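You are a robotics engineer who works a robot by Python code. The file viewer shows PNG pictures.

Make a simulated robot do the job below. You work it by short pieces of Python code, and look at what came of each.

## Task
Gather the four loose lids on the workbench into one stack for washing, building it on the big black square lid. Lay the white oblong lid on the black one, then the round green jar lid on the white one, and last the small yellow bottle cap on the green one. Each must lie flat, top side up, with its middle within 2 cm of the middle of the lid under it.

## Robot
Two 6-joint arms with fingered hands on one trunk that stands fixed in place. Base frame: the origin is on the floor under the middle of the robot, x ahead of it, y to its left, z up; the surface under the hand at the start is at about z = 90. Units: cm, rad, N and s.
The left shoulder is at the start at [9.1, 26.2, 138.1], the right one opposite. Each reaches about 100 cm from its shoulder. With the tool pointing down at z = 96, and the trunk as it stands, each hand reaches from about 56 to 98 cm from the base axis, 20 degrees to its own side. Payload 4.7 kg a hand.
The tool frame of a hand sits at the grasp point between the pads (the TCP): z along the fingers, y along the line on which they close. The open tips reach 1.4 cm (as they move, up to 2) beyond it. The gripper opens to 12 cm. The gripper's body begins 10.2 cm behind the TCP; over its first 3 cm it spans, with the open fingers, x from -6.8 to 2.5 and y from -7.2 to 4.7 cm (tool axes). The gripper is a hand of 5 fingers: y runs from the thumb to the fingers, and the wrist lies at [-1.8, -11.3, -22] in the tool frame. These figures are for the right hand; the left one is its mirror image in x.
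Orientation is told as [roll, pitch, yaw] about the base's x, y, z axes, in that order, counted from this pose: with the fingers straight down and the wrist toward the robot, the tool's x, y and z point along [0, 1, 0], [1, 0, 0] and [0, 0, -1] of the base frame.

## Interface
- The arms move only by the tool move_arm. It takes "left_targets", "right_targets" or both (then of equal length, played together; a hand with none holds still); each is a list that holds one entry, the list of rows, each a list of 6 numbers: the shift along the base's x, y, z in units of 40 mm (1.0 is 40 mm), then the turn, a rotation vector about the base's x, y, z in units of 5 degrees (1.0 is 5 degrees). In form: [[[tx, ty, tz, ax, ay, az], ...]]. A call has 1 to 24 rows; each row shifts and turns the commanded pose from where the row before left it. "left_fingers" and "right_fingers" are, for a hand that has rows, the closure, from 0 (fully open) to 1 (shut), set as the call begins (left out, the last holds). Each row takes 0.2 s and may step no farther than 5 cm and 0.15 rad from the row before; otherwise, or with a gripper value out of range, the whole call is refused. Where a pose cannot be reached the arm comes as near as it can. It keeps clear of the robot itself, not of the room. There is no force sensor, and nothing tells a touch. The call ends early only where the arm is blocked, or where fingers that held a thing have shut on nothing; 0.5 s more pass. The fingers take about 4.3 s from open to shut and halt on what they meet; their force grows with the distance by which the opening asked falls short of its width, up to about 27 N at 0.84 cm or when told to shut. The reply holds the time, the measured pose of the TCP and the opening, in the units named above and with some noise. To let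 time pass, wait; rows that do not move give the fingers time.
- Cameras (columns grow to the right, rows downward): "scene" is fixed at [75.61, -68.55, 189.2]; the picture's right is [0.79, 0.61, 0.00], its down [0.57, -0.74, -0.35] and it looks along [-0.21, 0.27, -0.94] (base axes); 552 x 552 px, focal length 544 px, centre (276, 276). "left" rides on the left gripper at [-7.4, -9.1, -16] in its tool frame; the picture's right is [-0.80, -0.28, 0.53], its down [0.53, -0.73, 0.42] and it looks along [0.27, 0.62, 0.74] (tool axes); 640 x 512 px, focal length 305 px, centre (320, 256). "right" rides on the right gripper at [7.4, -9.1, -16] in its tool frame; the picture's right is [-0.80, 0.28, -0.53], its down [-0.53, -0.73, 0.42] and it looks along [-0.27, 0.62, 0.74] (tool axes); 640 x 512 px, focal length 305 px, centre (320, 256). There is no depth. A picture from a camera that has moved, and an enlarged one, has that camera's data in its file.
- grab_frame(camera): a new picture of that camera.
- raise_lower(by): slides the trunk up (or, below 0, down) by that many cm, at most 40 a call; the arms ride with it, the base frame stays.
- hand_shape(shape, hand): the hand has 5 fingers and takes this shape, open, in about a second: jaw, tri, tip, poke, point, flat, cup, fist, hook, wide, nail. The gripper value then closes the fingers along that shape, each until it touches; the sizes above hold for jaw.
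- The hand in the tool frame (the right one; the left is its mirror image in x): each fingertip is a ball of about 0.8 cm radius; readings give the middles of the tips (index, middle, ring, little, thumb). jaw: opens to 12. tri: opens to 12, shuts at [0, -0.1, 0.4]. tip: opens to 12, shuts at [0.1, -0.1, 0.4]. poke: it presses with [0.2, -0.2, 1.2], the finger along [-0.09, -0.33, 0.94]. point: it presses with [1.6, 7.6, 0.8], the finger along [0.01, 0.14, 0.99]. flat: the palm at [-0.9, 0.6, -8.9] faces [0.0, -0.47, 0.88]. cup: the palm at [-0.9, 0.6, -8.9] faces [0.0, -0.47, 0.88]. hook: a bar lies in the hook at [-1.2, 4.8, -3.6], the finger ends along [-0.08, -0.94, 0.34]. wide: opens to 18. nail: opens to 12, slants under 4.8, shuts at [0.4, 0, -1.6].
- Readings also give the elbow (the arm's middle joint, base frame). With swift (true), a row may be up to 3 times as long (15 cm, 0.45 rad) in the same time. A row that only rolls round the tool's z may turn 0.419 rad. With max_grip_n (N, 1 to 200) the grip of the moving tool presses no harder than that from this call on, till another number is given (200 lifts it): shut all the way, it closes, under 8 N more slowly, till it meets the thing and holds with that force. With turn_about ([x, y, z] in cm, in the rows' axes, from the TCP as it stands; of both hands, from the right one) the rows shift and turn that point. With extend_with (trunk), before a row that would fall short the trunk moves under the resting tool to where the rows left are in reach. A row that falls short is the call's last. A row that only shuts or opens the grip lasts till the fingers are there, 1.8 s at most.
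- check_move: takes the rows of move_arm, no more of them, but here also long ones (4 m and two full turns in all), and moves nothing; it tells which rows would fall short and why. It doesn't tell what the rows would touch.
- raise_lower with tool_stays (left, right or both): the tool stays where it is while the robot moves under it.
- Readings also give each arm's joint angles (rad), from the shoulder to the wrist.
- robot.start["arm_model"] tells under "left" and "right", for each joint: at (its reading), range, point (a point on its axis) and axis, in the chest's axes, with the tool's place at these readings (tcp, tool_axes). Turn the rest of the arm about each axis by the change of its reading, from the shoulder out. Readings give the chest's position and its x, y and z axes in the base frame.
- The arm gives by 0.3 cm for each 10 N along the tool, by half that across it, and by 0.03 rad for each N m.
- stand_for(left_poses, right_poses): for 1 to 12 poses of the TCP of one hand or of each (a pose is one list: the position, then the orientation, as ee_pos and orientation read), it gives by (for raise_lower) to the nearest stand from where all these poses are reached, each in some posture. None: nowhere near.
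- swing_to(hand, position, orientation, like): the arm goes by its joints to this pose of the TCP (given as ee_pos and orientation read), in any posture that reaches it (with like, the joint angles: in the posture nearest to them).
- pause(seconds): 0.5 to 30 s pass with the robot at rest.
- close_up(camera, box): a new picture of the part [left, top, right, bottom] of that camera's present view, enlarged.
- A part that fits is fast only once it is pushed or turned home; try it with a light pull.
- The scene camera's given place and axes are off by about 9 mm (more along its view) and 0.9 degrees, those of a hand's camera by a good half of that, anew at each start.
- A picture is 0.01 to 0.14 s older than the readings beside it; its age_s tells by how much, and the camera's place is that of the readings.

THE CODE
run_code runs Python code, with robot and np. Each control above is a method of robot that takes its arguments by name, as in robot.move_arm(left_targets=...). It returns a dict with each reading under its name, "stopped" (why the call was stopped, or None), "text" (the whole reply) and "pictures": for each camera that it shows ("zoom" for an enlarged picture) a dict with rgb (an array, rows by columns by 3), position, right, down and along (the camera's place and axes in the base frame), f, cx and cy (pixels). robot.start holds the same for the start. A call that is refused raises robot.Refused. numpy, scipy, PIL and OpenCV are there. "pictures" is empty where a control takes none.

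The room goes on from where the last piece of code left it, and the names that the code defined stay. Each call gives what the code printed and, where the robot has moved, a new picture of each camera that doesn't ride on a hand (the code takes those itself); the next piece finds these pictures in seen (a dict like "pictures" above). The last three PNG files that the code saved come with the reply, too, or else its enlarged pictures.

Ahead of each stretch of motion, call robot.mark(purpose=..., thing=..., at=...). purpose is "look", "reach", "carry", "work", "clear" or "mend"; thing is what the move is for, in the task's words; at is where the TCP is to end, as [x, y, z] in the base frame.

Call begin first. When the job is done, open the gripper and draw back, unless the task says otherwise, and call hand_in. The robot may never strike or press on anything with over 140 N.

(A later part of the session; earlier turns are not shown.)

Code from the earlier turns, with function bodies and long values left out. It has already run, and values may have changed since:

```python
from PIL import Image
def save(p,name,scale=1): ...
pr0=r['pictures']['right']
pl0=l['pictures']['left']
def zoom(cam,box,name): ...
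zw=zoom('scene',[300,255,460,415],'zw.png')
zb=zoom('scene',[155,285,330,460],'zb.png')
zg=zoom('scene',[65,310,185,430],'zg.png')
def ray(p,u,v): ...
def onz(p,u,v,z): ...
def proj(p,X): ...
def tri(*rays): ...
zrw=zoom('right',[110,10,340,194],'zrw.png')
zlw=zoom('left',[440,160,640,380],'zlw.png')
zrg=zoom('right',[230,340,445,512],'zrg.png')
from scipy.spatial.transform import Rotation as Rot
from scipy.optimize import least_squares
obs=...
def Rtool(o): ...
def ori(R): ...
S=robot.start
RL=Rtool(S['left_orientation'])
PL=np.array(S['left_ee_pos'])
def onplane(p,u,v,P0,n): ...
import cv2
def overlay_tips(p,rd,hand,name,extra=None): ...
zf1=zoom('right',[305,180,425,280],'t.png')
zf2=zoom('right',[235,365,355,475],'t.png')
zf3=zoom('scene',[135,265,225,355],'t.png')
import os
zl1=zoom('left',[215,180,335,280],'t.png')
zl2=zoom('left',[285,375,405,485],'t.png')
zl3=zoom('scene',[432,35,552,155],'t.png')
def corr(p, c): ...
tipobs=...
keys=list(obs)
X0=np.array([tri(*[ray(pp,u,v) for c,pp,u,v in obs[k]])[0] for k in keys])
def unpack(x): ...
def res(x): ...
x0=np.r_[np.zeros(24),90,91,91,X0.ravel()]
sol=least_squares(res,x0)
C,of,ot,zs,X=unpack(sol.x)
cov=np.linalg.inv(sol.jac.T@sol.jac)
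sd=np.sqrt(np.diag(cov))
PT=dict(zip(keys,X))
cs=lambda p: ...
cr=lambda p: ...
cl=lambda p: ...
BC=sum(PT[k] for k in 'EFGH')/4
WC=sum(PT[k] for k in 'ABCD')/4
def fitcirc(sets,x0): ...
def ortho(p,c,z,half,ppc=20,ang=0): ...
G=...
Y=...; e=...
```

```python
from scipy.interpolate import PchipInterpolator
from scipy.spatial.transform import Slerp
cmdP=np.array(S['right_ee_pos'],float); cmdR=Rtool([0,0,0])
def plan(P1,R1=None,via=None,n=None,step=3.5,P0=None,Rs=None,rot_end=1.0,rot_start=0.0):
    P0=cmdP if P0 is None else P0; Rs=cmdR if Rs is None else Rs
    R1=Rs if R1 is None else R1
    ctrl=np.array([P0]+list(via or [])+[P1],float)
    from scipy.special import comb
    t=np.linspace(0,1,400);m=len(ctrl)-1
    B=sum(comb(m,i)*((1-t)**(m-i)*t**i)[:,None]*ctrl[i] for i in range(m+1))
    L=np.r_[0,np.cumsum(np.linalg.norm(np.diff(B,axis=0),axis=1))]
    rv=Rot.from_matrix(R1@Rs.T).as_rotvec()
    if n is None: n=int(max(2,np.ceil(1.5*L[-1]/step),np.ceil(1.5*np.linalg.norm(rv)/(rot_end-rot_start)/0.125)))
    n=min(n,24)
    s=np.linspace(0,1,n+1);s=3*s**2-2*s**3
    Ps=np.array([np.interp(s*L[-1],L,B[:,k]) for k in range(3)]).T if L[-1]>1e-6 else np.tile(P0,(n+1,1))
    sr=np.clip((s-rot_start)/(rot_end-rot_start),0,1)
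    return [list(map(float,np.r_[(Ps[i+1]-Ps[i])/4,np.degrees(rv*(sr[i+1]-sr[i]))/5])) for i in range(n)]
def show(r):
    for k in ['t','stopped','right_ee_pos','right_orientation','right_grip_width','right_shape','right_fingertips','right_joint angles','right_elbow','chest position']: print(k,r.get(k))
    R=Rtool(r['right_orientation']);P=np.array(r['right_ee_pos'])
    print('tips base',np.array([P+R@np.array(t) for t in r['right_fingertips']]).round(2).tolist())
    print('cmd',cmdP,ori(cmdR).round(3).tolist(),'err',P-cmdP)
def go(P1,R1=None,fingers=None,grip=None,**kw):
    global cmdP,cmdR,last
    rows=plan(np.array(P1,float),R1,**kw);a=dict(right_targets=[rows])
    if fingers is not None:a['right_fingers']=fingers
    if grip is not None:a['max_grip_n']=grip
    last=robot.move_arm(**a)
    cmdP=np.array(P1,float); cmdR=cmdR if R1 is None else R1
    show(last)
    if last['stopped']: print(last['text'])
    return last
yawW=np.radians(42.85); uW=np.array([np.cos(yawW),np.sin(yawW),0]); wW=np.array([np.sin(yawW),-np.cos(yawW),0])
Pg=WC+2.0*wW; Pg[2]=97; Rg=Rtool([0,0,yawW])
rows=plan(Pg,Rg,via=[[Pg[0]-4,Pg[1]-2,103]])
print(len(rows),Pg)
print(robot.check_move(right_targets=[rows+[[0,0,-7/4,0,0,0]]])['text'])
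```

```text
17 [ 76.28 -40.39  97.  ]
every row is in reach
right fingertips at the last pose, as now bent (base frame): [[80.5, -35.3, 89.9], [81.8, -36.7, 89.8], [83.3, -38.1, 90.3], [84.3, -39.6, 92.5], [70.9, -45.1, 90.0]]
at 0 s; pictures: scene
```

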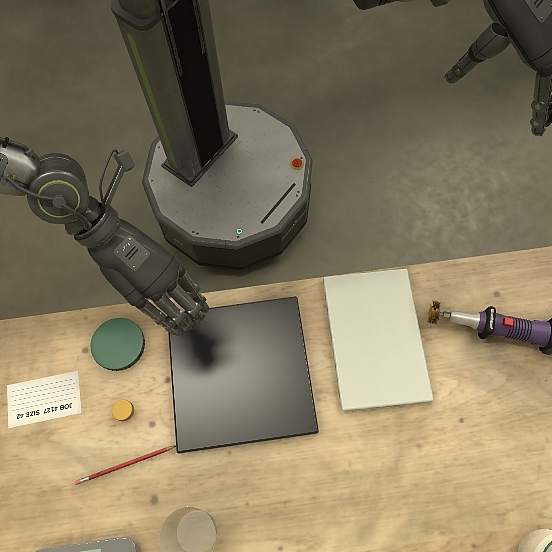

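```python
robot.mark(purpose='reach',thing='white oblong lid',at=[float(Pg[0]),float(Pg[1]),90.0])
r=robot.hand_shape(shape='wide',hand='right');show(r);rw_open=r
Pg[2]=96.0
r=go(Pg,Rg,via=[[Pg[0]-4,Pg[1]-2,103]],fingers=0.0); rd1=r
print(r['text'])
g=robot.grab_frame(camera='right');print(g.keys());pr1=g['pictures']['right']
WP=[PT[k] for k in 'ABCD'];BP=[PT[k] for k in 'EFGH']
overlay_tips(cr(pr1),r,'right','o1.png',[WP,BP])
zs1=robot.close_up(camera='scene',box=[270,230,470,430])['pictures']['zoom'];overlay_tips(cs(zs1),r,'right','o2.png',[WP,BP])
pl1=robot.grab_frame(camera='left')['pictures']['left'];overlay_tips(cl(pl1),r,'right','o3.png',[WP])
```

```text
t 0.9
stopped None
right_ee_pos [43.34, -56.26, 104.67]
right_orientation [0.002, 0.002, 0.0]
right_grip_width 17.83
right_shape wide
right_fingertips [[0.64, 9.82, -1.85], [-1.28, 9.7, -1.63], [-3.26, 9.54, -1.91], [-5.33, 8.96, -4.2], [0.16, -9.88, -1.81]]
right_joint angles [-0.613, 1.852, 0.0, 2.175, 0.691, -0.457, 1.168]
right_elbow [8.03, -68.18, 147.14]
chest position [0.45, -0.45, 136.53]
tips base [[53.16, -55.62, 106.5], [53.04, -57.54, 106.28], [52.88, -59.52, 106.55], [52.31, -61.6, 108.84], [33.46, -56.1, 106.5]]
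cmd [ 43.29 -56.25 104.67] [0.0, 0.0, 0.0] err [ 0.05 -0.01  0.  ]
t 5.6
stopped None
right_ee_pos [75.9, -40.45, 96.27]
right_orientation [0.004, 0.001, 0.751]
right_grip_width 18.01
right_shape wide
right_fingertips [[0.67, 9.79, -1.96], [-1.27, 9.88, -1.91], [-3.36, 9.89, -2.29], [-5.38, 9.17, -4.51], [-0.04, -9.97, -1.95]]
right_joint angles [0.672, 0.581, 0.0, 1.166, 0.981, -1.395, -0.744]
right_elbow [36.45, -46.6, 111.94]
chest position [0.7, -0.33, 136.61]
tips base [[82.61, -33.28, 98.22], [84.0, -34.64, 98.17], [85.43, -36.16, 98.54], [86.29, -38.14, 100.75], [68.65, -47.29, 98.23]]
cmd [ 76.28 -40.39  96.  ] [0.0, 0.0, 0.748] err [-0.38 -0.06  0.27]
t: 5.6
left_ee_pos: [70.0, -11.8, 125.8]
left_orientation: [0.004, 0.003, 0.0]
left_grip_width: 11.98
left_shape: jaw
left_fingertips: [[-0.74, 6.86, 0.41], [1.25, 6.78, 0.6], [3.3, 6.9, 0.05], [5.06, 6.64, -2.22], [0.01, -6.85, 0.3]]
left_joint angles: [1.243, -0.37, 0.0, 1.428, -0.361, -1.991, 0.394]
left_elbow: [41.83, 3.39, 122.89]
right_ee_pos: [75.9, -40.45, 96.27]
right_orientation: [0.004, 0.001, 0.751]
right_grip_width: 18.01
right_shape: wide
right_fingertips: [[0.67, 9.79, -1.96], [-1.27, 9.88, -1.91], [-3.36, 9.89, -2.29], [-5.38, 9.17, -4.51], [-0.04, -9.97, -1.95]]
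right_joint angles: [0.672, 0.581, 0.0, 1.166, 0.981, -1.395, -0.744]
right_elbow: [36.45, -46.6, 111.94]
right joints allow a turn about the tool's z of: [2.967, -0.698]
trunk travel left (down, up): [-84.3, 9.7]
chest position: [0.7, -0.33, 136.61]
chest axes: [[1.0, 0.0, -0.0049], [0.0, 1.0, 0.0024], [0.0049, -0.0024, 1.0]]
dict_keys(['stopped', 'text', 'taken', 'pictures'])
at 6 s; pictures: scene, o1.png, o2.png, o3.png
```

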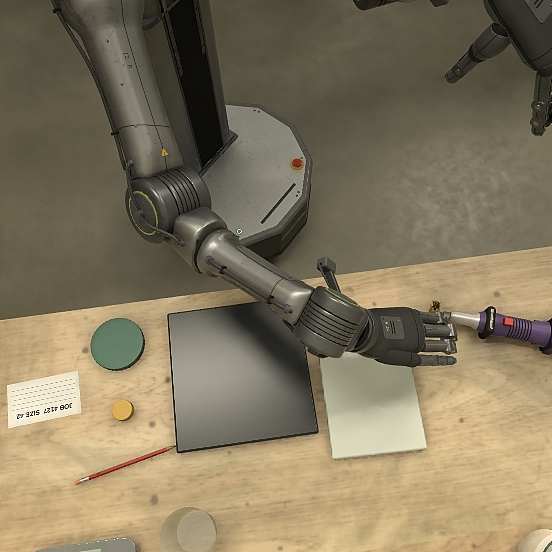

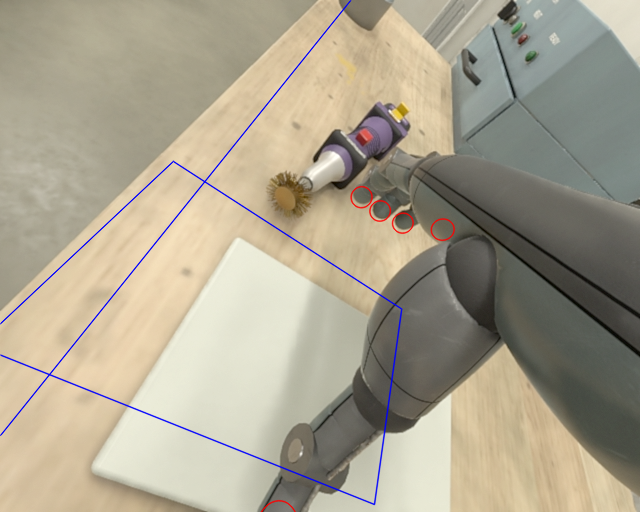

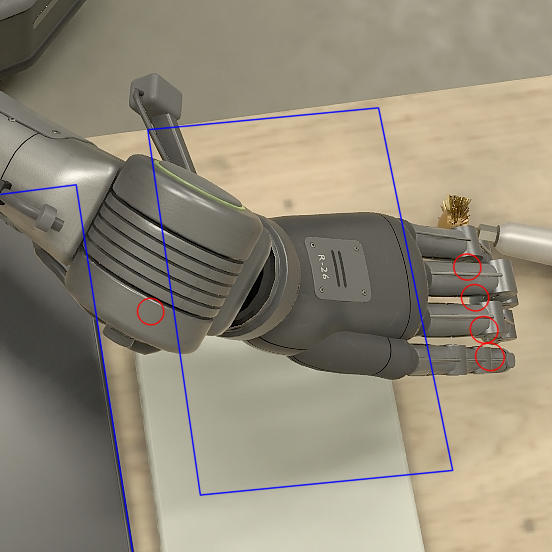

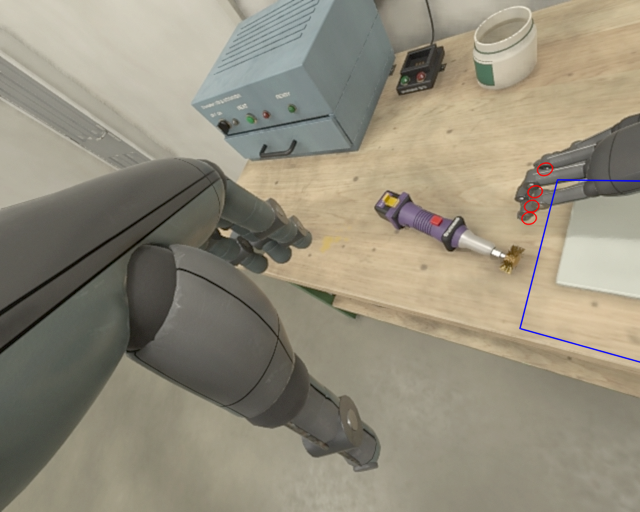

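```python
za=zoom('scene',[305,335,445,475],'za.png')
zb2=zoom('right',[70,220,400,512],'zb2.png')
zc=zoom('left',[490,180,640,320],'zc.png')
```

```text
za.png (552, 552, 3) {'position': array([ 75.61, -68.55, 189.2 ]), 'right': array([0.79, 0.61, 0.  ]), 'down': array([ 0.57, -0.74, -0.35]), 'along': array([-0.21,  0.27, -0.94]), 'f': 2144.2, 'cx': -114.3, 'cy': -232.6, 'age_s': 0.041}
zb2.png (512, 640, 3) {'position': array([ 64.33, -41.12, 112.34]), 'right': array([ 0.75, -0.4 ,  0.52]), 'down': array([-0.18, -0.89, -0.43]), 'along': array([ 0.63,  0.23, -0.74]), 'f': 534.3, 'cx': 469.0, 'cy': 63.1, 'age_s': 0.044}
zc.png (512, 640, 3) {'position': array([ 61.  , -19.4 , 141.86]), 'right': array([-0.28, -0.8 , -0.53]), 'down': array([-0.73,  0.53, -0.42]), 'along': array([ 0.62,  0.27, -0.74]), 'f': 1114.5, 'cx': -530.3, 'cy': 277.9, 'age_s': 0.052}
at 6 s; pictures: za.png, zb2.png, zc.png
```

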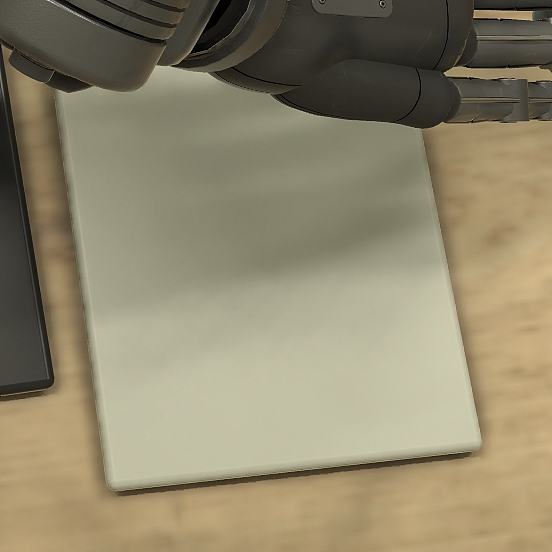

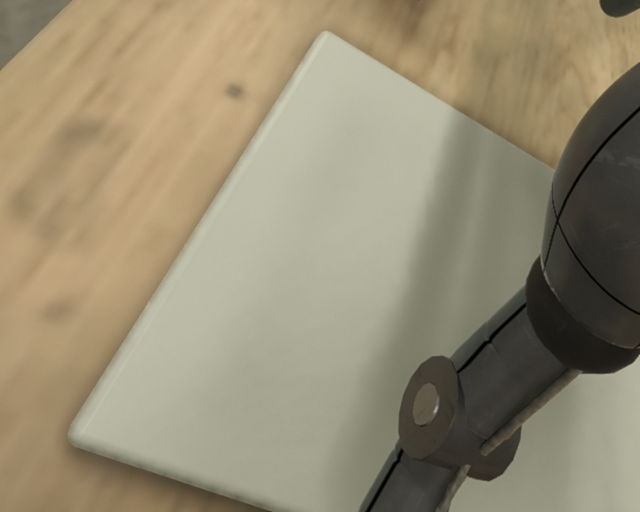

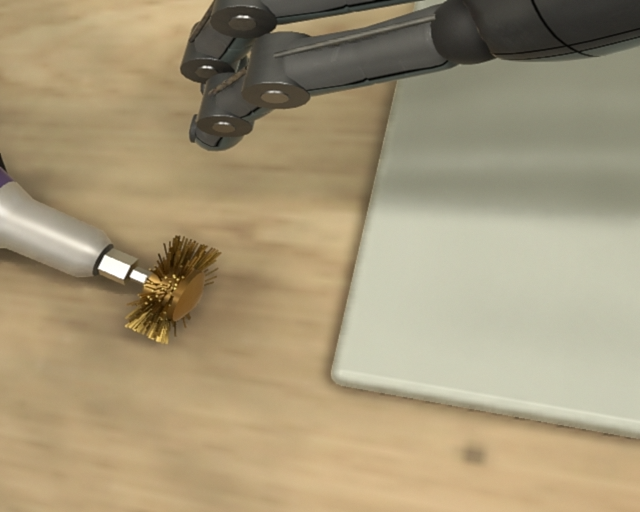

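```python
obs['a']=[('r',zb2,70,434)]
obs['b']=[('r',zb2,327,30),('l',zc,332,375)]
obs['c']=[('s',za,482,442)]
obs['d']=[('s',za,109,484)]
obs['kn3']=[('r',zb2,235,91),('l',zc,474,455),('s',zs1,326,179)]
obs['brush']+= [('r',pr1,286.5,198),('l',zc,188,297)]
obs['btn']+= [('r',pr1,365,134)]
keys=list(obs)
X0=np.array([tri(*[ray(pp,u,v) for c,pp,u,v in obs[k]])[0] if len(obs[k])>1 else onz(*obs[k][0][1:],91.2) for k in keys])
def res2(x):
    r=list(res(x));C_,of,ot,zs,X=unpack(x)
    for k,Xk in zip(keys,X):
        if k in 'abcd': r.append((Xk[2]-zs[1])/0.05)
    return np.array(r)
sol=least_squares(res2,np.r_[sol.x[:27],X0.ravel()])
C,of,ot,zs,X=unpack(sol.x);sd=np.sqrt(np.diag(np.linalg.inv(sol.jac.T@sol.jac)))
print(sol.cost,len(sol.fun)-len(sol.x),{k:v.round(3).tolist() for k,v in C.items()},of,ot,zs,sd[24:27])
PT.update(dict(zip(keys,X)))
for k in keys:print(k,PT[k])
for a,b in ['ab','dc','ad','bc','EF']: d=PT[b]-PT[a];print(a,b,np.linalg.norm(d),np.degrees(np.arctan2(d[1],d[0])))
WC2=sum(PT[k] for k in 'abcd')/4;print(WC2)
ef=(PT['F']-PT['E']);ef/=np.linalg.norm(ef);nb=np.array([-ef[1],ef[0],0])
print('gap',(PT['a']-PT['E'])@nb,(PT['d']-PT['E'])@nb,'mid along black',((PT['a']+PT['d'])/2-PT['E'])@ef)
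```

```text
245.2428095572183 65 {'s': [0.873, 0.031, 0.912, -0.006, -0.016, 0.012], 'r': [0.122, 0.035, 0.302, -0.01, 0.003, 0.003], 'l': [-0.215, 0.222, 0.931, 0.005, 0.001, 0.012]} [-0.12  0.26 -0.24] [-0.08  0.11 -0.  ] [90.05 91.06 91.  ] [0.24 0.23 0.25]
A [ 60.64 -35.48  91.08]
B [ 72.47 -24.55  91.06]
C [ 89.33 -42.6   91.06]
D [ 77.5  -53.53  91.07]
E [ 59.   -41.62  91.01]
F [ 76.34 -59.15  90.99]
card [ 41.16 -81.8   90.05]
eraser [ 48.6  -90.67  90.11]
btn [ 91.79 -24.18  95.63]
k1 [ 88.51 -18.34  90.05]
k2 [ 95.06 -42.45  90.05]
brush [ 80.38 -29.65  92.69]
a [ 63.75 -42.57  91.06]
b [ 75.59 -31.73  91.06]
c [ 92.55 -50.02  91.06]
d [ 80.78 -61.15  91.06]
kn3 [ 71.35 -32.97  90.06]
a b 16.048287571017312 42.48223792584848
d c 16.200087464202166 43.381302796840565
a d 25.197427001664234 -47.49425943608455
b c 24.94374346462644 -47.14991448134382
E F 24.660180321930028 -45.31729235376997
[ 78.17 -46.37  91.06]
gap 2.7075982563345278 1.7504464664069759 mid along black 16.61071914578826
at 6 s; pictures: none, as the robot has not moved
```

```python
obs['kn3']=obs['kn3'][:2]
sol=least_squares(res2,sol.x)
C,of,ot,zs,X=unpack(sol.x);sd=np.sqrt(np.diag(np.linalg.inv(sol.jac.T@sol.jac)))
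print(sol.cost,len(sol.fun)-len(sol.x),{k:v.round(3).tolist() for k,v in C.items()},of,ot,zs,sd[24:27])
PT.update(dict(zip(keys,X)))
for k in keys:print(k,PT[k],[ (c,(proj(corr(pp,C[c]),PT[k])-[u,v]).round(1).tolist()) for c,pp,u,v in obs[k]])
for a,b in ['ab','dc','ad','bc','EF']: d=PT[b]-PT[a];print(a,b,np.linalg.norm(d),np.degrees(np.arctan2(d[1],d[0])))
WC2=sum(PT[k] for k in 'abcd')/4;print(WC2)
ef=(PT['F']-PT['E']);ef/=np.linalg.norm(ef);nb=np.array([-ef[1],ef[0],0])
print('gap',(PT['a']-PT['E'])@nb,(PT['d']-PT['E'])@nb,'mid along black',((PT['a']+PT['d'])/2-PT['E'])@ef)
print(proj(cs(zs1),PT['kn3']))
zs2=robot.close_up(camera='scene',box=[270,290,450,470])['pictures']['zoom']
im=ortho(cs(zs2),WC2,91.0,16,28,yawW);Image.fromarray(im).save('o1.png')
zt=zoom('right',[220,392,370,512],'zt.png')
```

```text
15.988994859028821 63 {'s': [0.215, 0.364, 0.867, 0.001, -0.01, 0.012], 'r': [0.03, 0.373, 0.083, -0.006, 0.003, 0.002], 'l': [-0.163, 0.232, 0.589, -0.002, 0.001, 0.006]} [-0.14  0.01 -0.25] [-0.07 -0.2  -0.06] [90.13 91.15 91.  ] [0.24 0.23 0.25]
A [ 60.39 -35.34  91.15] [('s', [-0.2, -0.3]), ('r', [0.3, -0.2])]
B [ 72.16 -24.46  91.16] [('s', [-2.0, 1.1]), ('r', [-1.7, 0.2]), ('l', [-1.2, -1.5])]
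C [ 89.13 -42.5   91.15] [('s', [0.2, 1.2]), ('r', [-1.3, -0.7]), ('l', [0.6, 0.8])]
D [ 77.29 -53.37  91.15] [('s', [0.3, -0.0]), ('r', [-0.1, 0.6])]
E [ 58.77 -41.47  91.01] [('s', [0.2, 0.3]), ('r', [-0.3, 0.3])]
F [ 76.13 -58.99  91.  ] [('s', [-0.3, -0.0]), ('r', [0.1, -0.3])]
card [ 40.94 -81.56  90.13] [('s', [-0.4, 0.1]), ('r', [-0.3, -0.2])]
eraser [ 48.39 -90.33  90.31] [('s', [0.4, 0.1]), ('r', [0.2, 0.5])]
btn [ 91.7  -24.11  95.59] [('s', [0.1, -0.2]), ('l', [0.1, 0.7]), ('r', [0.3, 0.2])]
k1 [ 88.33 -18.16  90.13] [('s', [-0.1, -0.0]), ('l', [-0.2, -0.4])]
k2 [ 94.88 -42.32  90.13] [('s', [0.0, -0.1]), ('l', [0.0, 0.7]), ('r', [1.3, -0.2])]
brush [ 80.13 -29.68  92.76] [('s', [-0.8, -1.4]), ('r', [0.1, 0.9]), ('l', [-0.7, -0.7]), ('r', [-0.0, 0.1]), ('l', [-0.5, -1.5])]
a [ 63.54 -42.83  91.15] [('r', [0.0, -0.0])]
b [ 75.31 -31.95  91.14] [('r', [0.4, -0.8]), ('l', [2.0, 0.1])]
c [ 92.36 -49.86  91.15] [('s', [-0.0, 0.0])]
d [ 80.56 -60.97  91.15] [('s', [-0.0, 0.0])]
kn3 [ 70.9  -33.64  90.13] [('r', [0.6, 0.1]), ('l', [0.2, 2.7])]
a b 16.028640939413403 42.74404689574329
d c 16.211981433343624 43.25978785818024
a d 24.872688688806278 -46.84101874403437
b c 24.728772178261455 -46.41529694532566
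E F 24.666698470710635 -45.25850528030318
[ 77.94 -46.4   91.15]
gap 2.4333727578587294 1.7464747158369567 mid along black 16.75430174945584
[286.59 202.82]
zt.png (512, 640, 3) {'position': array([ 64.33, -41.12, 112.34]), 'right': array([ 0.75, -0.4 ,  0.52]), 'down': array([-0.18, -0.89, -0.43]), 'along': array([ 0.63,  0.23, -0.74]), 'f': 1300.2, 'cx': 426.7, 'cy': -580.3, 'age_s': 0.044}
at 6 s; pictures: o1.png, zt.png
```

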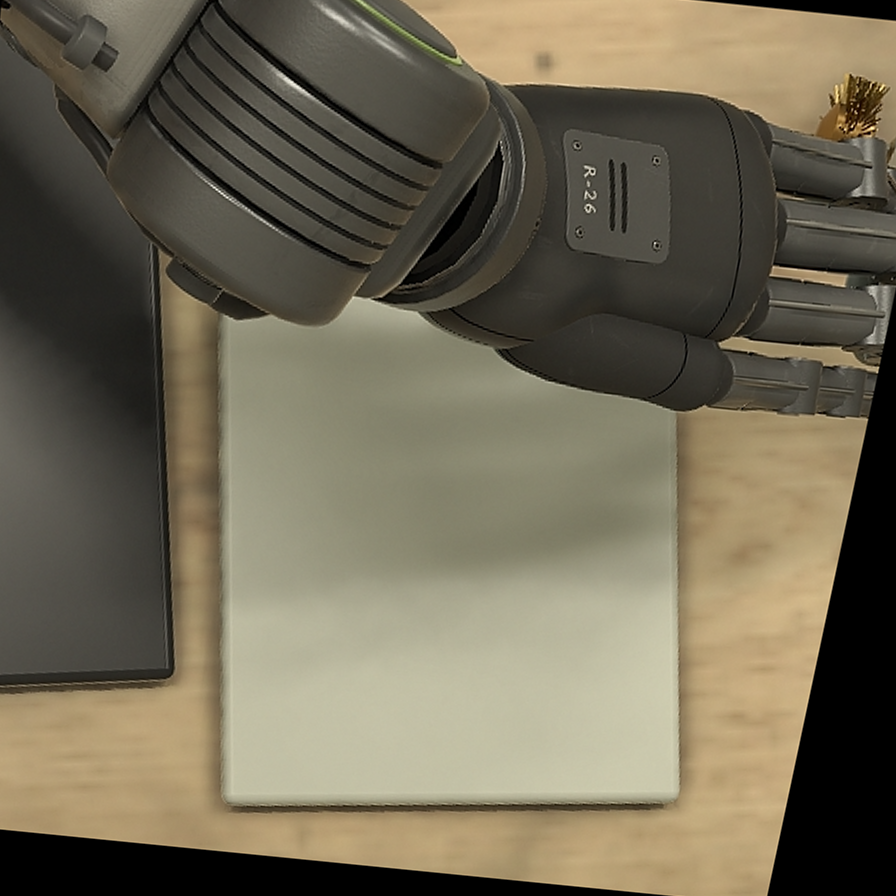

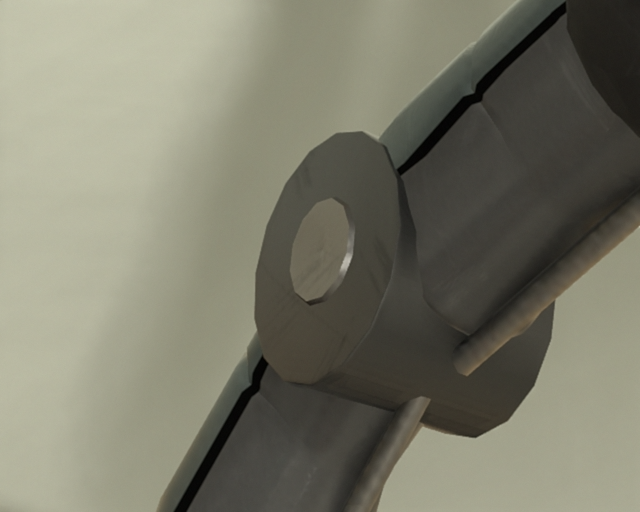

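```python
def sync():
    global cmdP
    cmdP=np.array(last['right_ee_pos'],float)
sync()
yawW=np.radians(43.1); uW=np.array([np.cos(yawW),np.sin(yawW),0]); wW=np.array([np.sin(yawW),-np.cos(yawW),0])
Pg=WC2+0.45*uW-0.3*wW; Pg[2]=92.2
robot.mark(purpose='reach',thing='white oblong lid',at=[float(Pg[0]),float(Pg[1]),90.1])
rd2=go(Pg,via=[[Pg[0],Pg[1],95.5]],fingers=0.04,n=7)
WP=[PT[k] for k in 'abcd']
pr2=robot.grab_frame(camera='right')['pictures']['right']
overlay_tips(cr(pr2),rd2,'right','o1.png',[WP,[PT['E']+ef*5,PT['F']]])
zr2=robot.close_up(camera='right',box=[130,352,330,512])['pictures']['zoom'];overlay_tips(cr(zr2),rd2,'right','o2.png',[WP,[PT['E']+ef*5,PT['F']]])
zl4=robot.close_up(camera='left',box=[520,140,640,236])['pictures']['zoom'];overlay_tips(cl(zl4),rd2,'right','o3.png',[WP])
```

```text
t 7.5
stopped None
right_ee_pos [78.13, -45.9, 92.29]
right_orientation [0.008, 0.003, 0.749]
right_grip_width 17.14
right_shape wide
right_fingertips [[0.75, 9.51, -1.46], [-1.28, 9.57, -1.49], [-3.28, 9.61, -1.99], [-5.39, 9.13, -4.32], [-0.01, -9.6, -1.57]]
right_joint angles [0.754, 0.607, 0.0, 0.822, 1.049, -1.283, -0.995]
right_elbow [38.6, -46.87, 114.58]
chest position [0.73, -0.34, 136.61]
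tips base [[84.6, -38.88, 93.73], [86.02, -40.33, 93.74], [87.42, -41.77, 94.22], [88.52, -43.65, 96.54], [71.12, -52.45, 93.89]]
cmd [ 78.07 -45.87  92.2 ] [0.0, 0.0, 0.748] err [ 0.06 -0.03  0.09]
at 7 s; pictures: scene, o1.png, o2.png, o3.png
```

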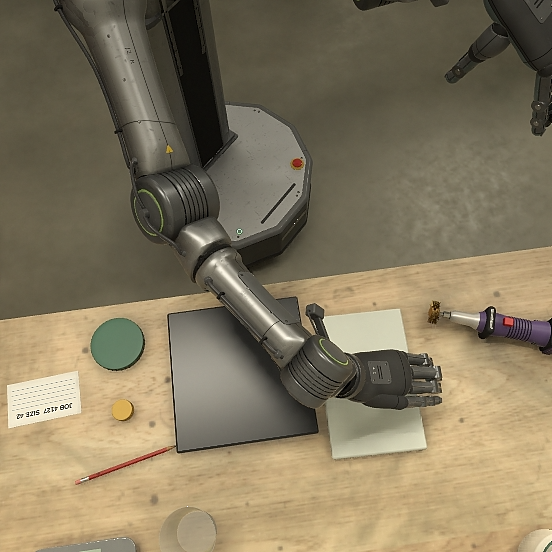

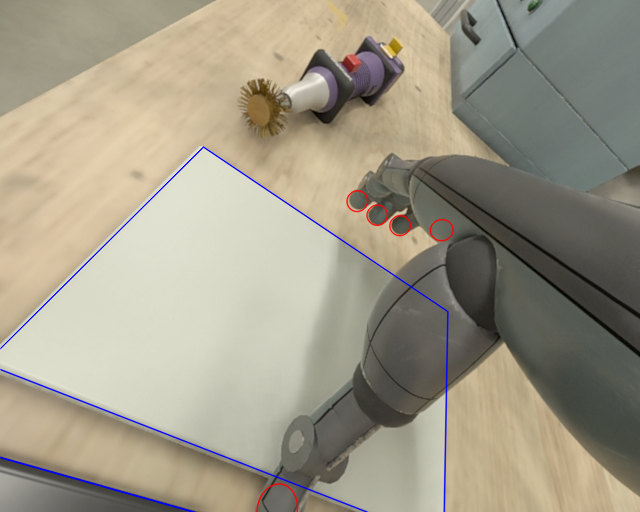

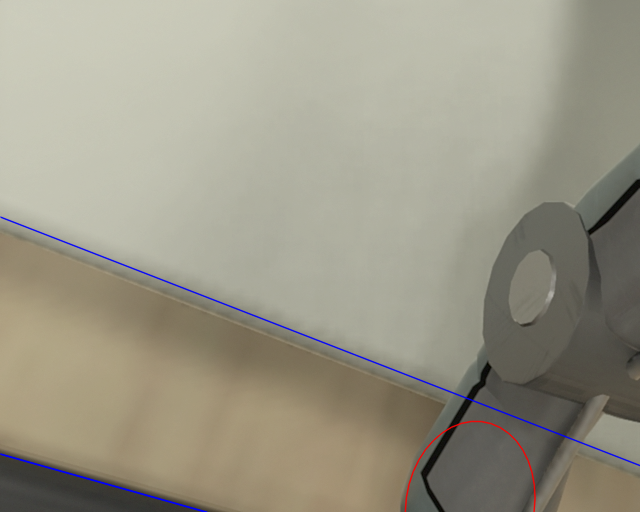

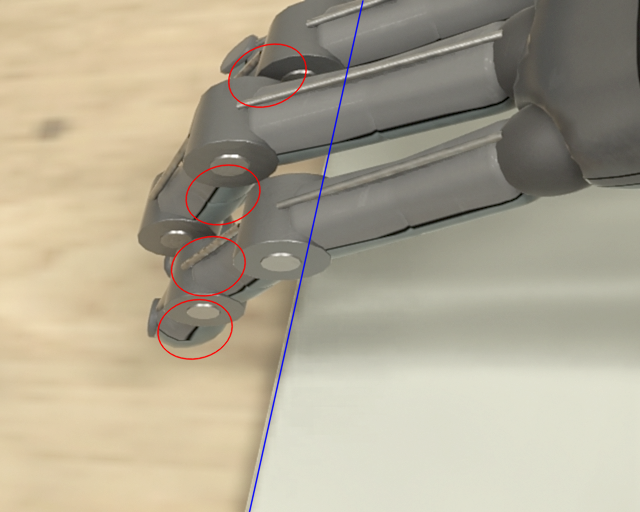

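```python
zr3=zoom('right',[110,40,370,248],'zr3.png')
zr4=robot.close_up(camera='right',box=[325,145,445,241])['pictures']['zoom'];overlay_tips(cr(zr4),rd2,'right','o2.png')
zs3=zoom('scene',[290,275,450,435],'zs3.png')
Rn=Rtool(rd2['right_orientation']);Pn=np.array(rd2['right_ee_pos'])
for nm,pp,u,v,z in [('white',zr2,0,230,90.7),('white',zr2,440,404,90.7),('black',zr2,0,451,90.8),('black',zr2,210,511,90.8),('white far',pr2,204,146,91.1),('white far',pr2,395,274,91.1)]:
    print(nm,Rn.T@(onz(cr(pp),u,v,z)-Pn))
for u,v in [(245,511),(296,280)]: print('white far L',Rn.T@(onz(cl(zl4),u,v,90.9)-Pn))
```

```text
zr3.png (512, 640, 3) {'position': array([ 66.52, -46.61, 108.27]), 'right': array([ 0.75, -0.4 ,  0.52]), 'down': array([-0.18, -0.89, -0.43]), 'along': array([ 0.63,  0.23, -0.74]), 'f': 750.1, 'cx': 516.9, 'cy': 531.7, 'age_s': 0.032}
zs3.png (552, 552, 3) {'position': array([ 75.61, -68.55, 189.2 ]), 'right': array([0.79, 0.61, 0.  ]), 'down': array([ 0.57, -0.74, -0.35]), 'along': array([-0.21,  0.27, -0.94]), 'f': 1876.2, 'cx': -48.3, 'cy': 3.4, 'age_s': 0.095}
white [ 6.41 -8.68  1.67]
white [-0.67 -8.71  1.61]
black [  4.99 -10.79   1.56]
black [  2.13 -10.7    1.54]
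white far [12.12  7.58  1.26]
white far [-6.08  7.88  1.12]
white far L [4.61 7.62 1.4 ]
white far L [-2.85  7.72  1.34]
at 7 s; pictures: zr3.png, o2.png, zs3.png
```

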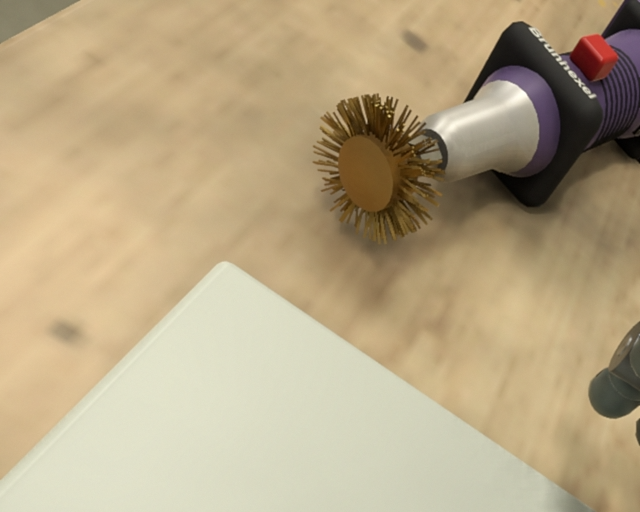

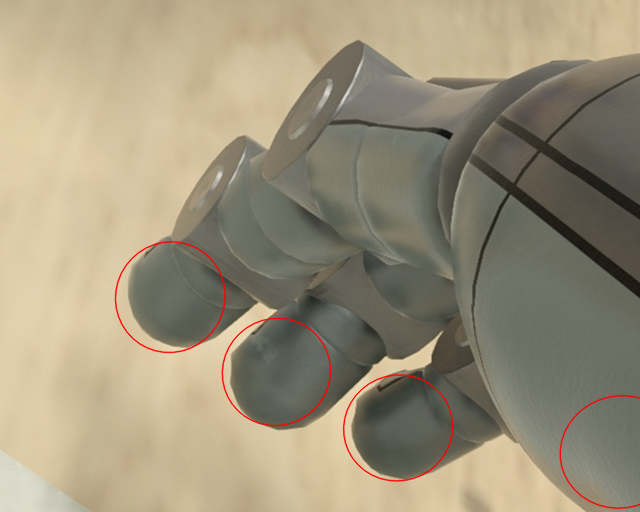

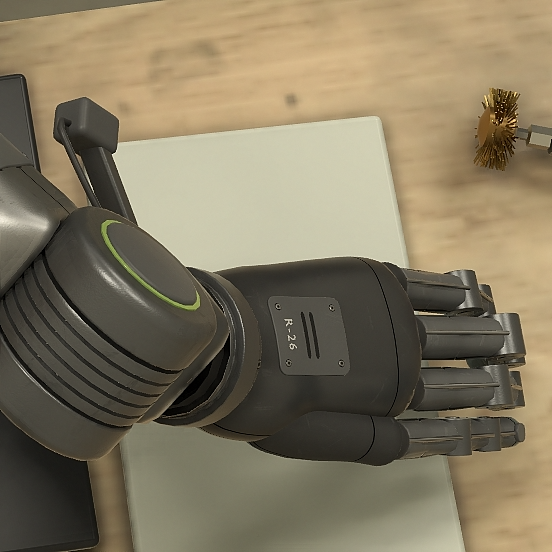

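```python
obs['b']+=[('r',zr3,225,261),('s',zs3,380,115)]
obs['kn3']+=[('r',zr3,66,331),('s',zs3,291.5,100)]
obs['k1']+=[('r',zr3,414,41)]
obs['brush']+=[('r',zr3,366,174)]
tipobs+=[('r',zr4,rd2,'right',0,180,295,4),('r',zr4,rd2,'right',1,283,377,4),('r',zr4,rd2,'right',2,405,427,4),('l',zl4,rd2,'right',0,190,318,4)]
sol=least_squares(res2,sol.x)
C,of,ot,zs,X=unpack(sol.x);sd=np.sqrt(np.diag(np.linalg.inv(sol.jac.T@sol.jac)))
print(sol.cost,len(sol.fun)-len(sol.x),{k:v.round(3).tolist() for k,v in C.items()},of,ot,zs,sd[24:27])
PT.update(dict(zip(keys,X)))
for k in keys:print(k,PT[k],[ (c,(proj(corr(pp,C[c]),PT[k])-[u,v]).round(1).tolist()) for c,pp,u,v in obs[k]])
for nm,pp,u,v,z in [('white',zr2,0,230,90.7),('white',zr2,440,404,90.7),('black',zr2,0,451,90.8),('black',zr2,210,511,90.8),('white far',pr2,204,146,zs[1]),('white far',pr2,395,274,zs[1])]:
    print(nm,Rn.T@(onz(cr(pp),u,v,z)-Pn))
```

```text
24.58449133854151 83 {'s': [0.342, 0.549, 0.999, 0.004, -0.012, 0.012], 'r': [0.027, 0.358, -0.031, -0.006, 0.003, 0.002], 'l': [-0.158, 0.257, 0.559, -0.001, 0.003, 0.007]} [-0.11 -0.02 -0.23] [-0.07 -0.24 -0.05] [90.35 91.34 91.2 ] [0.19 0.19 0.23]
A [ 60.27 -35.36  91.34] [('s', [-0.1, -0.3]), ('r', [0.2, -0.1])]
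B [ 72.02 -24.52  91.35] [('s', [-1.6, 1.2]), ('r', [-1.9, 0.4]), ('l', [-1.0, -1.4])]
C [ 88.91 -42.51  91.35] [('s', [0.3, 1.1]), ('r', [-1.6, -0.4]), ('l', [0.7, 0.6])]
D [ 77.12 -53.34  91.34] [('s', [0.3, 0.0]), ('r', [-0.2, 0.6])]
E [ 58.65 -41.47  91.2 ] [('s', [0.3, 0.2]), ('r', [-0.3, 0.4])]
F [ 75.97 -58.94  91.2 ] [('s', [-0.4, -0.0]), ('r', [0.1, -0.3])]
card [ 40.87 -81.43  90.35] [('s', [-0.4, -0.6]), ('r', [0.5, -0.4])]
eraser [ 48.3  -90.2   90.47] [('s', [0.3, 0.1]), ('r', [0.2, 0.4])]
btn [ 91.49 -24.21  95.78] [('s', [0.1, -0.1]), ('l', [0.4, 0.3]), ('r', [0.1, 0.1])]
k1 [ 88.1  -18.26  90.35] [('s', [-0.0, -0.1]), ('l', [-0.0, -0.2]), ('r', [0.1, 0.0])]
k2 [ 94.62 -42.34  90.35] [('s', [0.1, -0.1]), ('l', [0.1, 0.5]), ('r', [1.1, -0.1])]
brush [ 79.94 -29.73  92.96] [('s', [-0.6, -1.7]), ('r', [-0.1, 0.9]), ('l', [-0.4, -0.8]), ('r', [-0.6, -0.2]), ('l', [0.0, -1.5]), ('r', [1.3, 0.4])]
a [ 63.48 -42.82  91.34] [('r', [-0.0, 0.0])]
b [ 75.16 -31.97  91.33] [('r', [-0.7, -1.1]), ('l', [2.0, -0.1]), ('r', [1.5, -0.5]), ('s', [-1.4, 0.8])]
c [ 92.12 -49.85  91.34] [('s', [-0.0, -0.0])]
d [ 80.37 -60.91  91.34] [('s', [-0.0, -0.0])]
kn3 [ 70.81 -33.65  90.35] [('r', [0.5, -0.7]), ('l', [-0.8, 1.3]), ('r', [0.2, 1.5]), ('s', [-1.1, -1.5])]
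white [ 6.45 -8.73  1.67]
white [-0.67 -8.76  1.61]
black [  5.02 -10.85   1.56]
black [  2.15 -10.76   1.54]
white far [12.11  7.39  1.02]
white far [-5.93  7.68  0.88]
at 7 s; pictures: none, as the robot has not moved
```

```python
sync()
Pg=cmdP-0.15*uW;Pg[2]=90.25
r=go(Pg,n=4)
pr3=robot.grab_frame(camera='right')['pictures']['right'];overlay_tips(cr(pr3),r,'right','o1.png',[WP])
ok=r['stopped'] is None and abs(r['right_ee_pos'][2]-90.25)<0.2
if ok:
    rd3=go(Pg,fingers=0.18,grip=16,n=1)
    pr4=robot.grab_frame(camera='right')['pictures']['right'];overlay_tips(cr(pr4),rd3,'right','o2.png',[WP])
    zl5=robot.close_up(camera='left',box=[520,140,640,236])['pictures']['zoom'];overlay_tips(cl(zl5),rd3,'right','o3.png',[WP])
```

```text
t 8.8
stopped None
right_ee_pos [78.13, -46.1, 90.0]
right_orientation [0.005, 0.001, 0.749]
right_grip_width 17.14
right_shape wide
right_fingertips [[0.75, 9.51, -1.46], [-1.28, 9.57, -1.49], [-3.28, 9.61, -1.99], [-5.39, 9.13, -4.32], [-0.01, -9.6, -1.57]]
right_joint angles [0.752, 0.593, 0.0, 0.768, 1.052, -1.246, -1.04]
right_elbow [38.93, -46.51, 114.66]
chest position [0.72, -0.34, 136.61]
tips base [[84.59, -39.08, 91.45], [86.02, -40.53, 91.47], [87.41, -41.96, 91.96], [88.5, -43.84, 94.28], [71.11, -52.65, 91.58]]
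cmd [ 78.02 -46.    90.25] [0.0, 0.0, 0.748] err [ 0.11 -0.1  -0.25]
at 9 s; pictures: scene, o1.png
```

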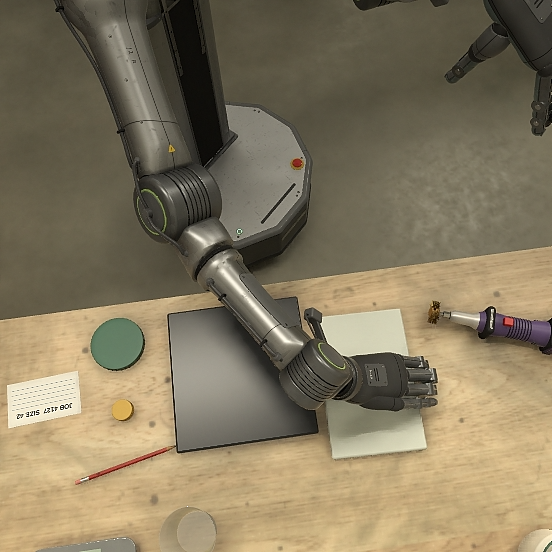

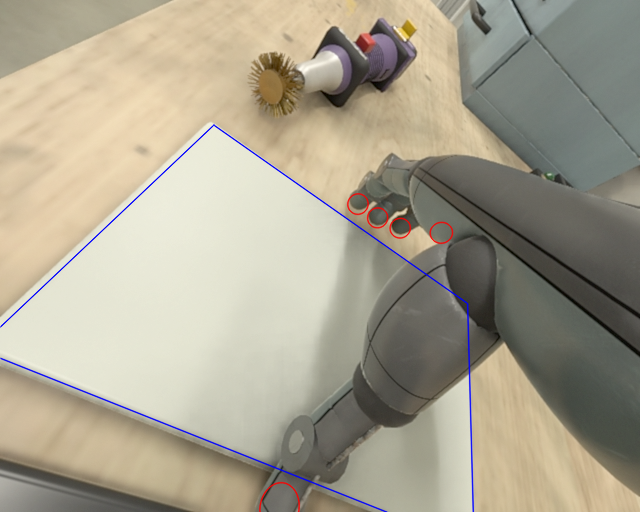

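```python
sync()
rd3=go(cmdP+[0,0,0.15],fingers=0.18,grip=16,n=4)
pr4=robot.grab_frame(camera='right')['pictures']['right'];overlay_tips(cr(pr4),rd3,'right','o2.png',[WP])
zl5=robot.close_up(camera='left',box=[520,140,640,236])['pictures']['zoom'];overlay_tips(cl(zl5),rd3,'right','o3.png',[WP])
z=robot.close_up(camera='right',box=[320,160,450,264])['pictures']['zoom'];save(z,'o1.png')
print(rd3['text'])
```

```text
t 10.4
stopped None
right_ee_pos [78.04, -46.1, 90.38]
right_orientation [0.007, 0.003, 0.751]
right_grip_width 16.12
right_shape wide
right_fingertips [[0.73, 8.54, -0.69], [-1.31, 8.54, -0.67], [-3.17, 8.6, -1.0], [-5.15, 7.81, -3.08], [0.06, -9.15, -1.07]]
right_joint angles [0.756, 0.593, 0.0, 0.764, 1.051, -1.25, -1.038]
right_elbow [38.81, -46.38, 114.38]
chest position [0.68, -0.33, 136.61]
tips base [[83.79, -39.74, 91.05], [85.18, -41.23, 91.02], [86.5, -42.55, 91.33], [87.28, -44.54, 93.4], [71.32, -52.3, 91.48]]
cmd [ 78.13 -46.1   90.15] [0.0, 0.0, 0.748] err [-0.09  0.    0.23]
t: 10.4
left_ee_pos: [69.99, -11.81, 125.8]
left_orientation: [0.004, 0.003, 0.0]
left_grip_width: 11.98
left_shape: jaw
left_fingertips: [[-0.74, 6.86, 0.41], [1.25, 6.78, 0.6], [3.3, 6.9, 0.05], [5.06, 6.64, -2.22], [0.01, -6.85, 0.3]]
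left_joint angles: [1.243, -0.37, 0.0, 1.428, -0.361, -1.99, 0.394]
left_elbow: [41.83, 3.39, 122.89]
right_ee_pos: [78.04, -46.1, 90.38]
right_orientation: [0.007, 0.003, 0.751]
right_grip_width: 16.12
right_shape: wide
right_fingertips: [[0.73, 8.54, -0.69], [-1.31, 8.54, -0.67], [-3.17, 8.6, -1.0], [-5.15, 7.81, -3.08], [0.06, -9.15, -1.07]]
right_joint angles: [0.756, 0.593, 0.0, 0.764, 1.051, -1.25, -1.038]
right_elbow: [38.81, -46.38, 114.38]
right joints allow a turn about the tool's z of: [2.618, -0.175]
trunk travel left (down, up): [-84.3, 9.7]
chest position: [0.68, -0.33, 136.61]
chest axes: [[1.0, -0.0001, -0.0047], [0.0001, 1.0, 0.0024], [0.0047, -0.0024, 1.0]]
at 10 s; pictures: scene, o2.png, o3.png, o1.png
```

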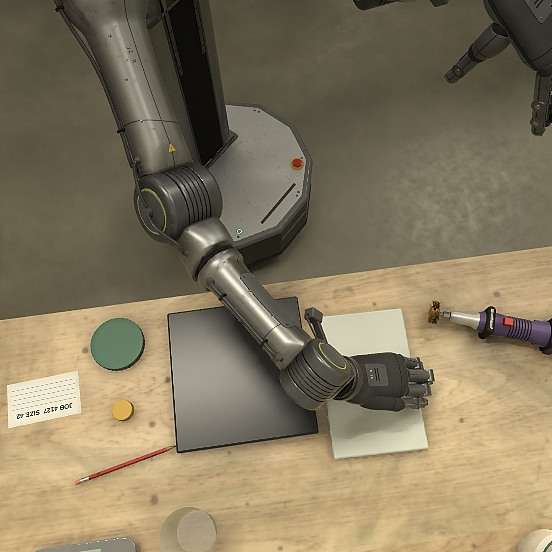

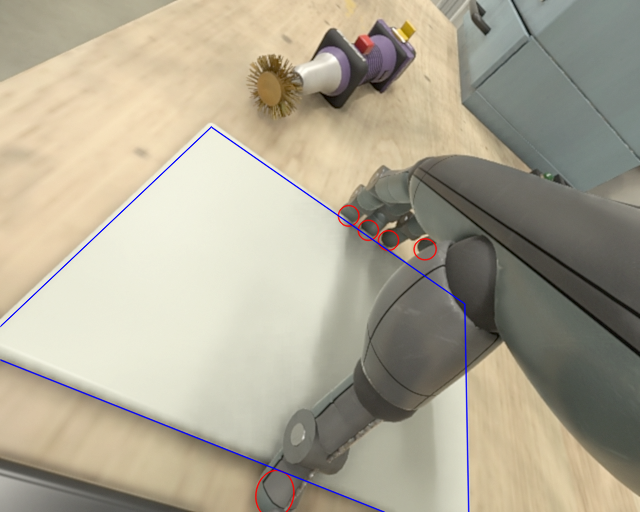

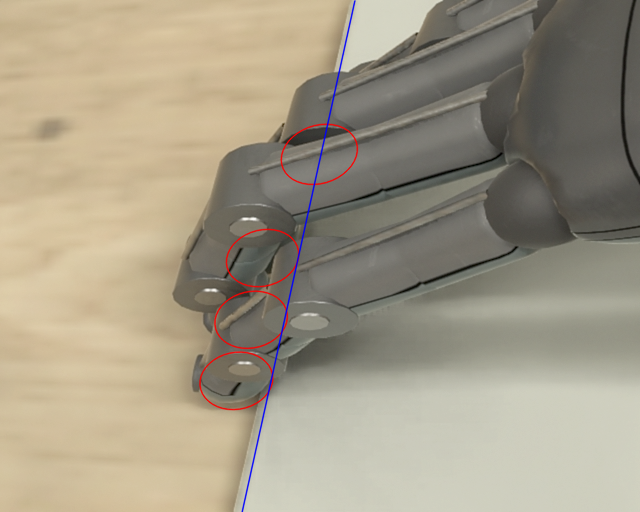

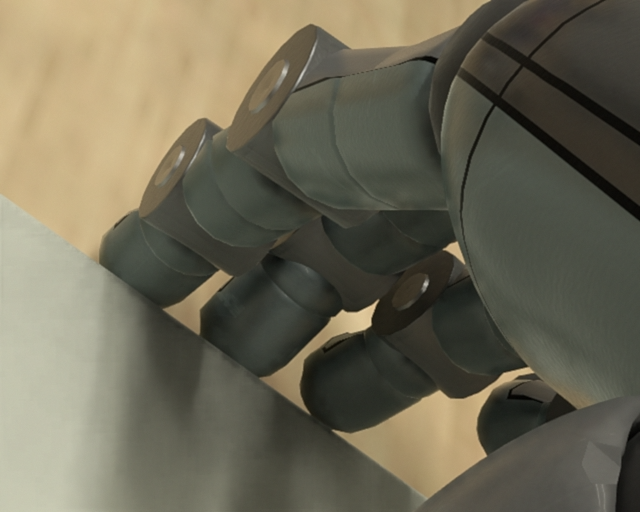

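```python
PT['G']=onz(cs(zb),68,526,zs[2]); PT['H']=onz(cr(zrg),84,122,zs[2]); BC=sum(PT[k] for k in 'EFGH')/4;BP=[PT[k] for k in 'EFGH'];print(BC)
robot.mark(purpose='carry',thing='white oblong lid',at=[float(BC[0]),float(BC[1]),91.3])
sync()
rd4=go(cmdP+[0,0,3.5],n=6)
pr5=robot.grab_frame(camera='right')['pictures']['right'];overlay_tips(cr(pr5),rd4,'right','o1.png',[[w+np.array(rd4['right_ee_pos'])-rd3['right_ee_pos'] for w in WP]])
z=robot.close_up(camera='left',box=[440,130,640,320])['pictures']['zoom'];save(z,'o2.png')
zs4=robot.close_up(camera='scene',box=[280,285,460,465])['pictures']['zoom'];save(zs4,'o3.png')
```

```text
[ 58.69 -58.74  91.2 ]
t 11.9
stopped stopped in row 6 (right hand): the held thing left the tool; the commanded pose is now the measured one
right_ee_pos [77.98, -46.04, 93.75]
right_orientation [0.003, 0.002, 0.746]
right_grip_width 15.05
right_shape wide
right_fingertips [[0.74, 8.09, -0.52], [-1.34, 8.19, -0.44], [-3.31, 8.34, -0.86], [-5.17, 7.98, -3.2], [0.02, -8.53, -0.73]]
right_joint angles [0.75, 0.62, 0.0, 0.864, 1.049, -1.309, -0.963]
right_elbow [38.54, -47.45, 114.96]
chest position [0.72, -0.34, 136.61]
tips base [[83.42, -40.01, 94.26], [84.91, -41.47, 94.17], [86.35, -42.81, 94.58], [87.36, -44.42, 96.92], [71.7, -51.82, 94.5]]
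cmd [ 78.04 -46.1   93.88] [0.0, 0.0, 0.748] err [-0.06  0.06 -0.13]
t: 11.9
left_ee_pos: [70.01, -11.77, 125.79]
left_orientation: [0.004, 0.003, 0.0]
left_grip_width: 11.98
left_shape: jaw
left_fingertips: [[-0.74, 6.86, 0.41], [1.25, 6.78, 0.6], [3.3, 6.9, 0.05], [5.06, 6.64, -2.22], [0.01, -6.85, 0.3]]
left_joint angles: [1.241, -0.37, 0.0, 1.429, -0.361, -1.991, 0.394]
left_elbow: [41.83, 3.39, 122.89]
right_ee_pos: [77.98, -46.04, 93.75]
right_orientation: [0.003, 0.002, 0.746]
right_grip_width: 15.05
right_shape: wide
right_fingertips: [[0.74, 8.09, -0.52], [-1.34, 8.19, -0.44], [-3.31, 8.34, -0.86], [-5.17, 7.98, -3.2], [0.02, -8.53, -0.73]]
right_joint angles: [0.75, 0.62, 0.0, 0.864, 1.049, -1.309, -0.963]
right_elbow: [38.54, -47.45, 114.96]
right joints allow a turn about the tool's z of: [2.618, -0.349]
trunk travel left (down, up): [-84.3, 9.7]
chest position: [0.72, -0.34, 136.61]
chest axes: [[1.0, 0.0, -0.005], [0.0, 1.0, 0.0025], [0.005, -0.0025, 1.0]]
stopped in row 6 (right hand): the held thing left the tool; the commanded pose is now the measured one
at 12 s; pictures: scene, o1.png, o2.png, o3.png
```

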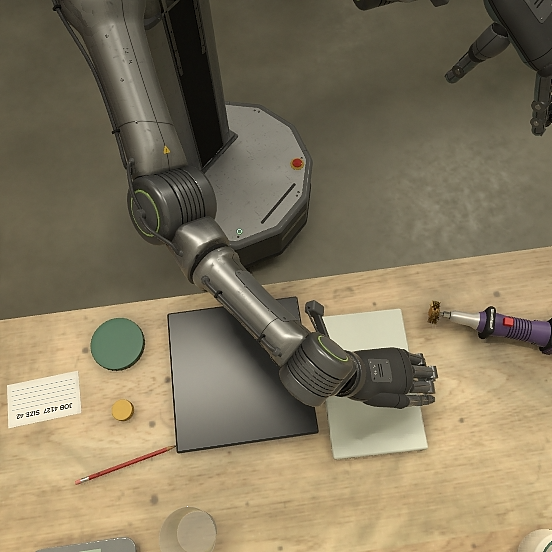

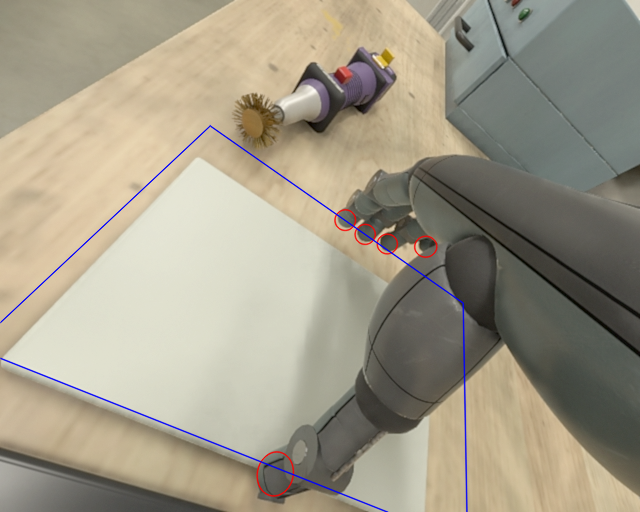

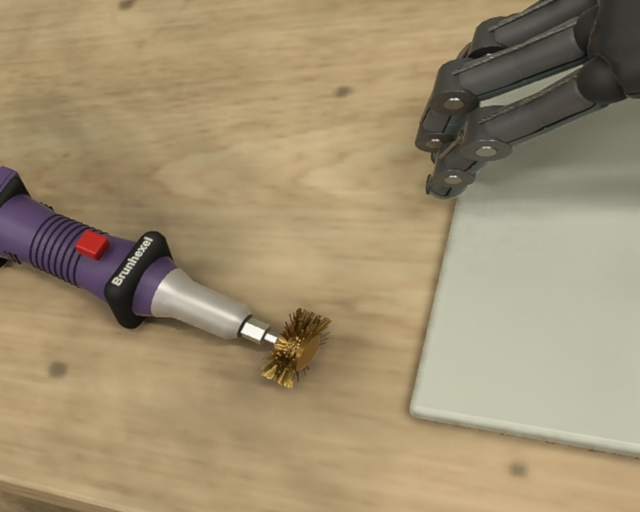

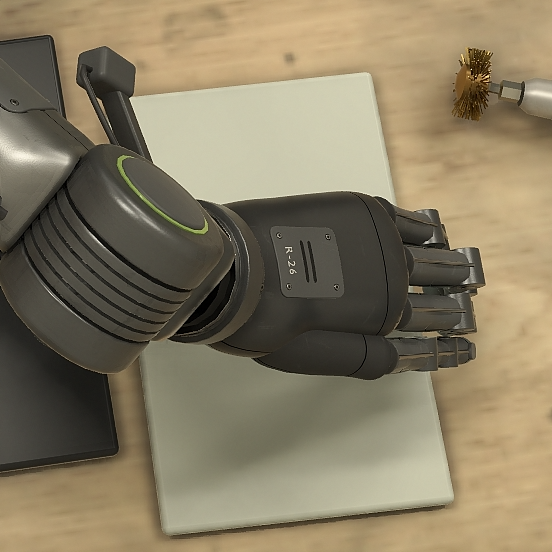

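```python
sync(); cmdR=Rtool(rd4['right_orientation'])
def crop(p,box,s=5):
    im=Image.fromarray(np.clip(255*(np.asarray(p['rgb'])/255.)**0.7,0,255).astype(np.uint8)).crop(box);return im.resize((im.width*s,im.height*s),Image.BICUBIC)
box=(245,350,405,512)
W=Image.new('RGB',(1280,1296))
for i,pp in enumerate([pr0,pr5,pr4,pr3]): W.paste(crop(pp,box,4),((i%2)*640,(i//2)*648))
W.save('o1.png')
zt5=zoom('right',[220,368,400,512],'zt5.png')
X,e=tri(ray(cs(zl3),118,168),ray(cl(zl2),355,208));print('jaw cap',RL.T@(X-PL),e)
X,e=tri(ray(cs(zl3),90,195),ray(cl(zl2),406,338));print('jaw tip',RL.T@(X-PL),e)
X,e=tri(ray(cs(zl3),205,85),ray(cl(pl0),420/1.5,595/1.5));print('jaw mcp',RL.T@(X-PL),e)
```

```text
zt5.png (512, 640, 3) {'position': array([ 66.41, -46.72, 109.81]), 'right': array([ 0.75, -0.4 ,  0.52]), 'down': array([-0.18, -0.89, -0.42]), 'along': array([ 0.63,  0.23, -0.74]), 'f': 1083.5, 'cx': 355.6, 'cy': -398.2, 'age_s': 0.026}
jaw cap [-1.26 -6.4  -2.71] [0.023938578271049622, 0.023938578271069228]
jaw tip [-0.06 -7.13  0.11] [0.01814694976697887, 0.01814694976698078]
jaw mcp [-0.23 -5.28 -5.88] [0.026694505858560015, 0.026694505858559512]
at 12 s; pictures: o1.png, zt5.png
```

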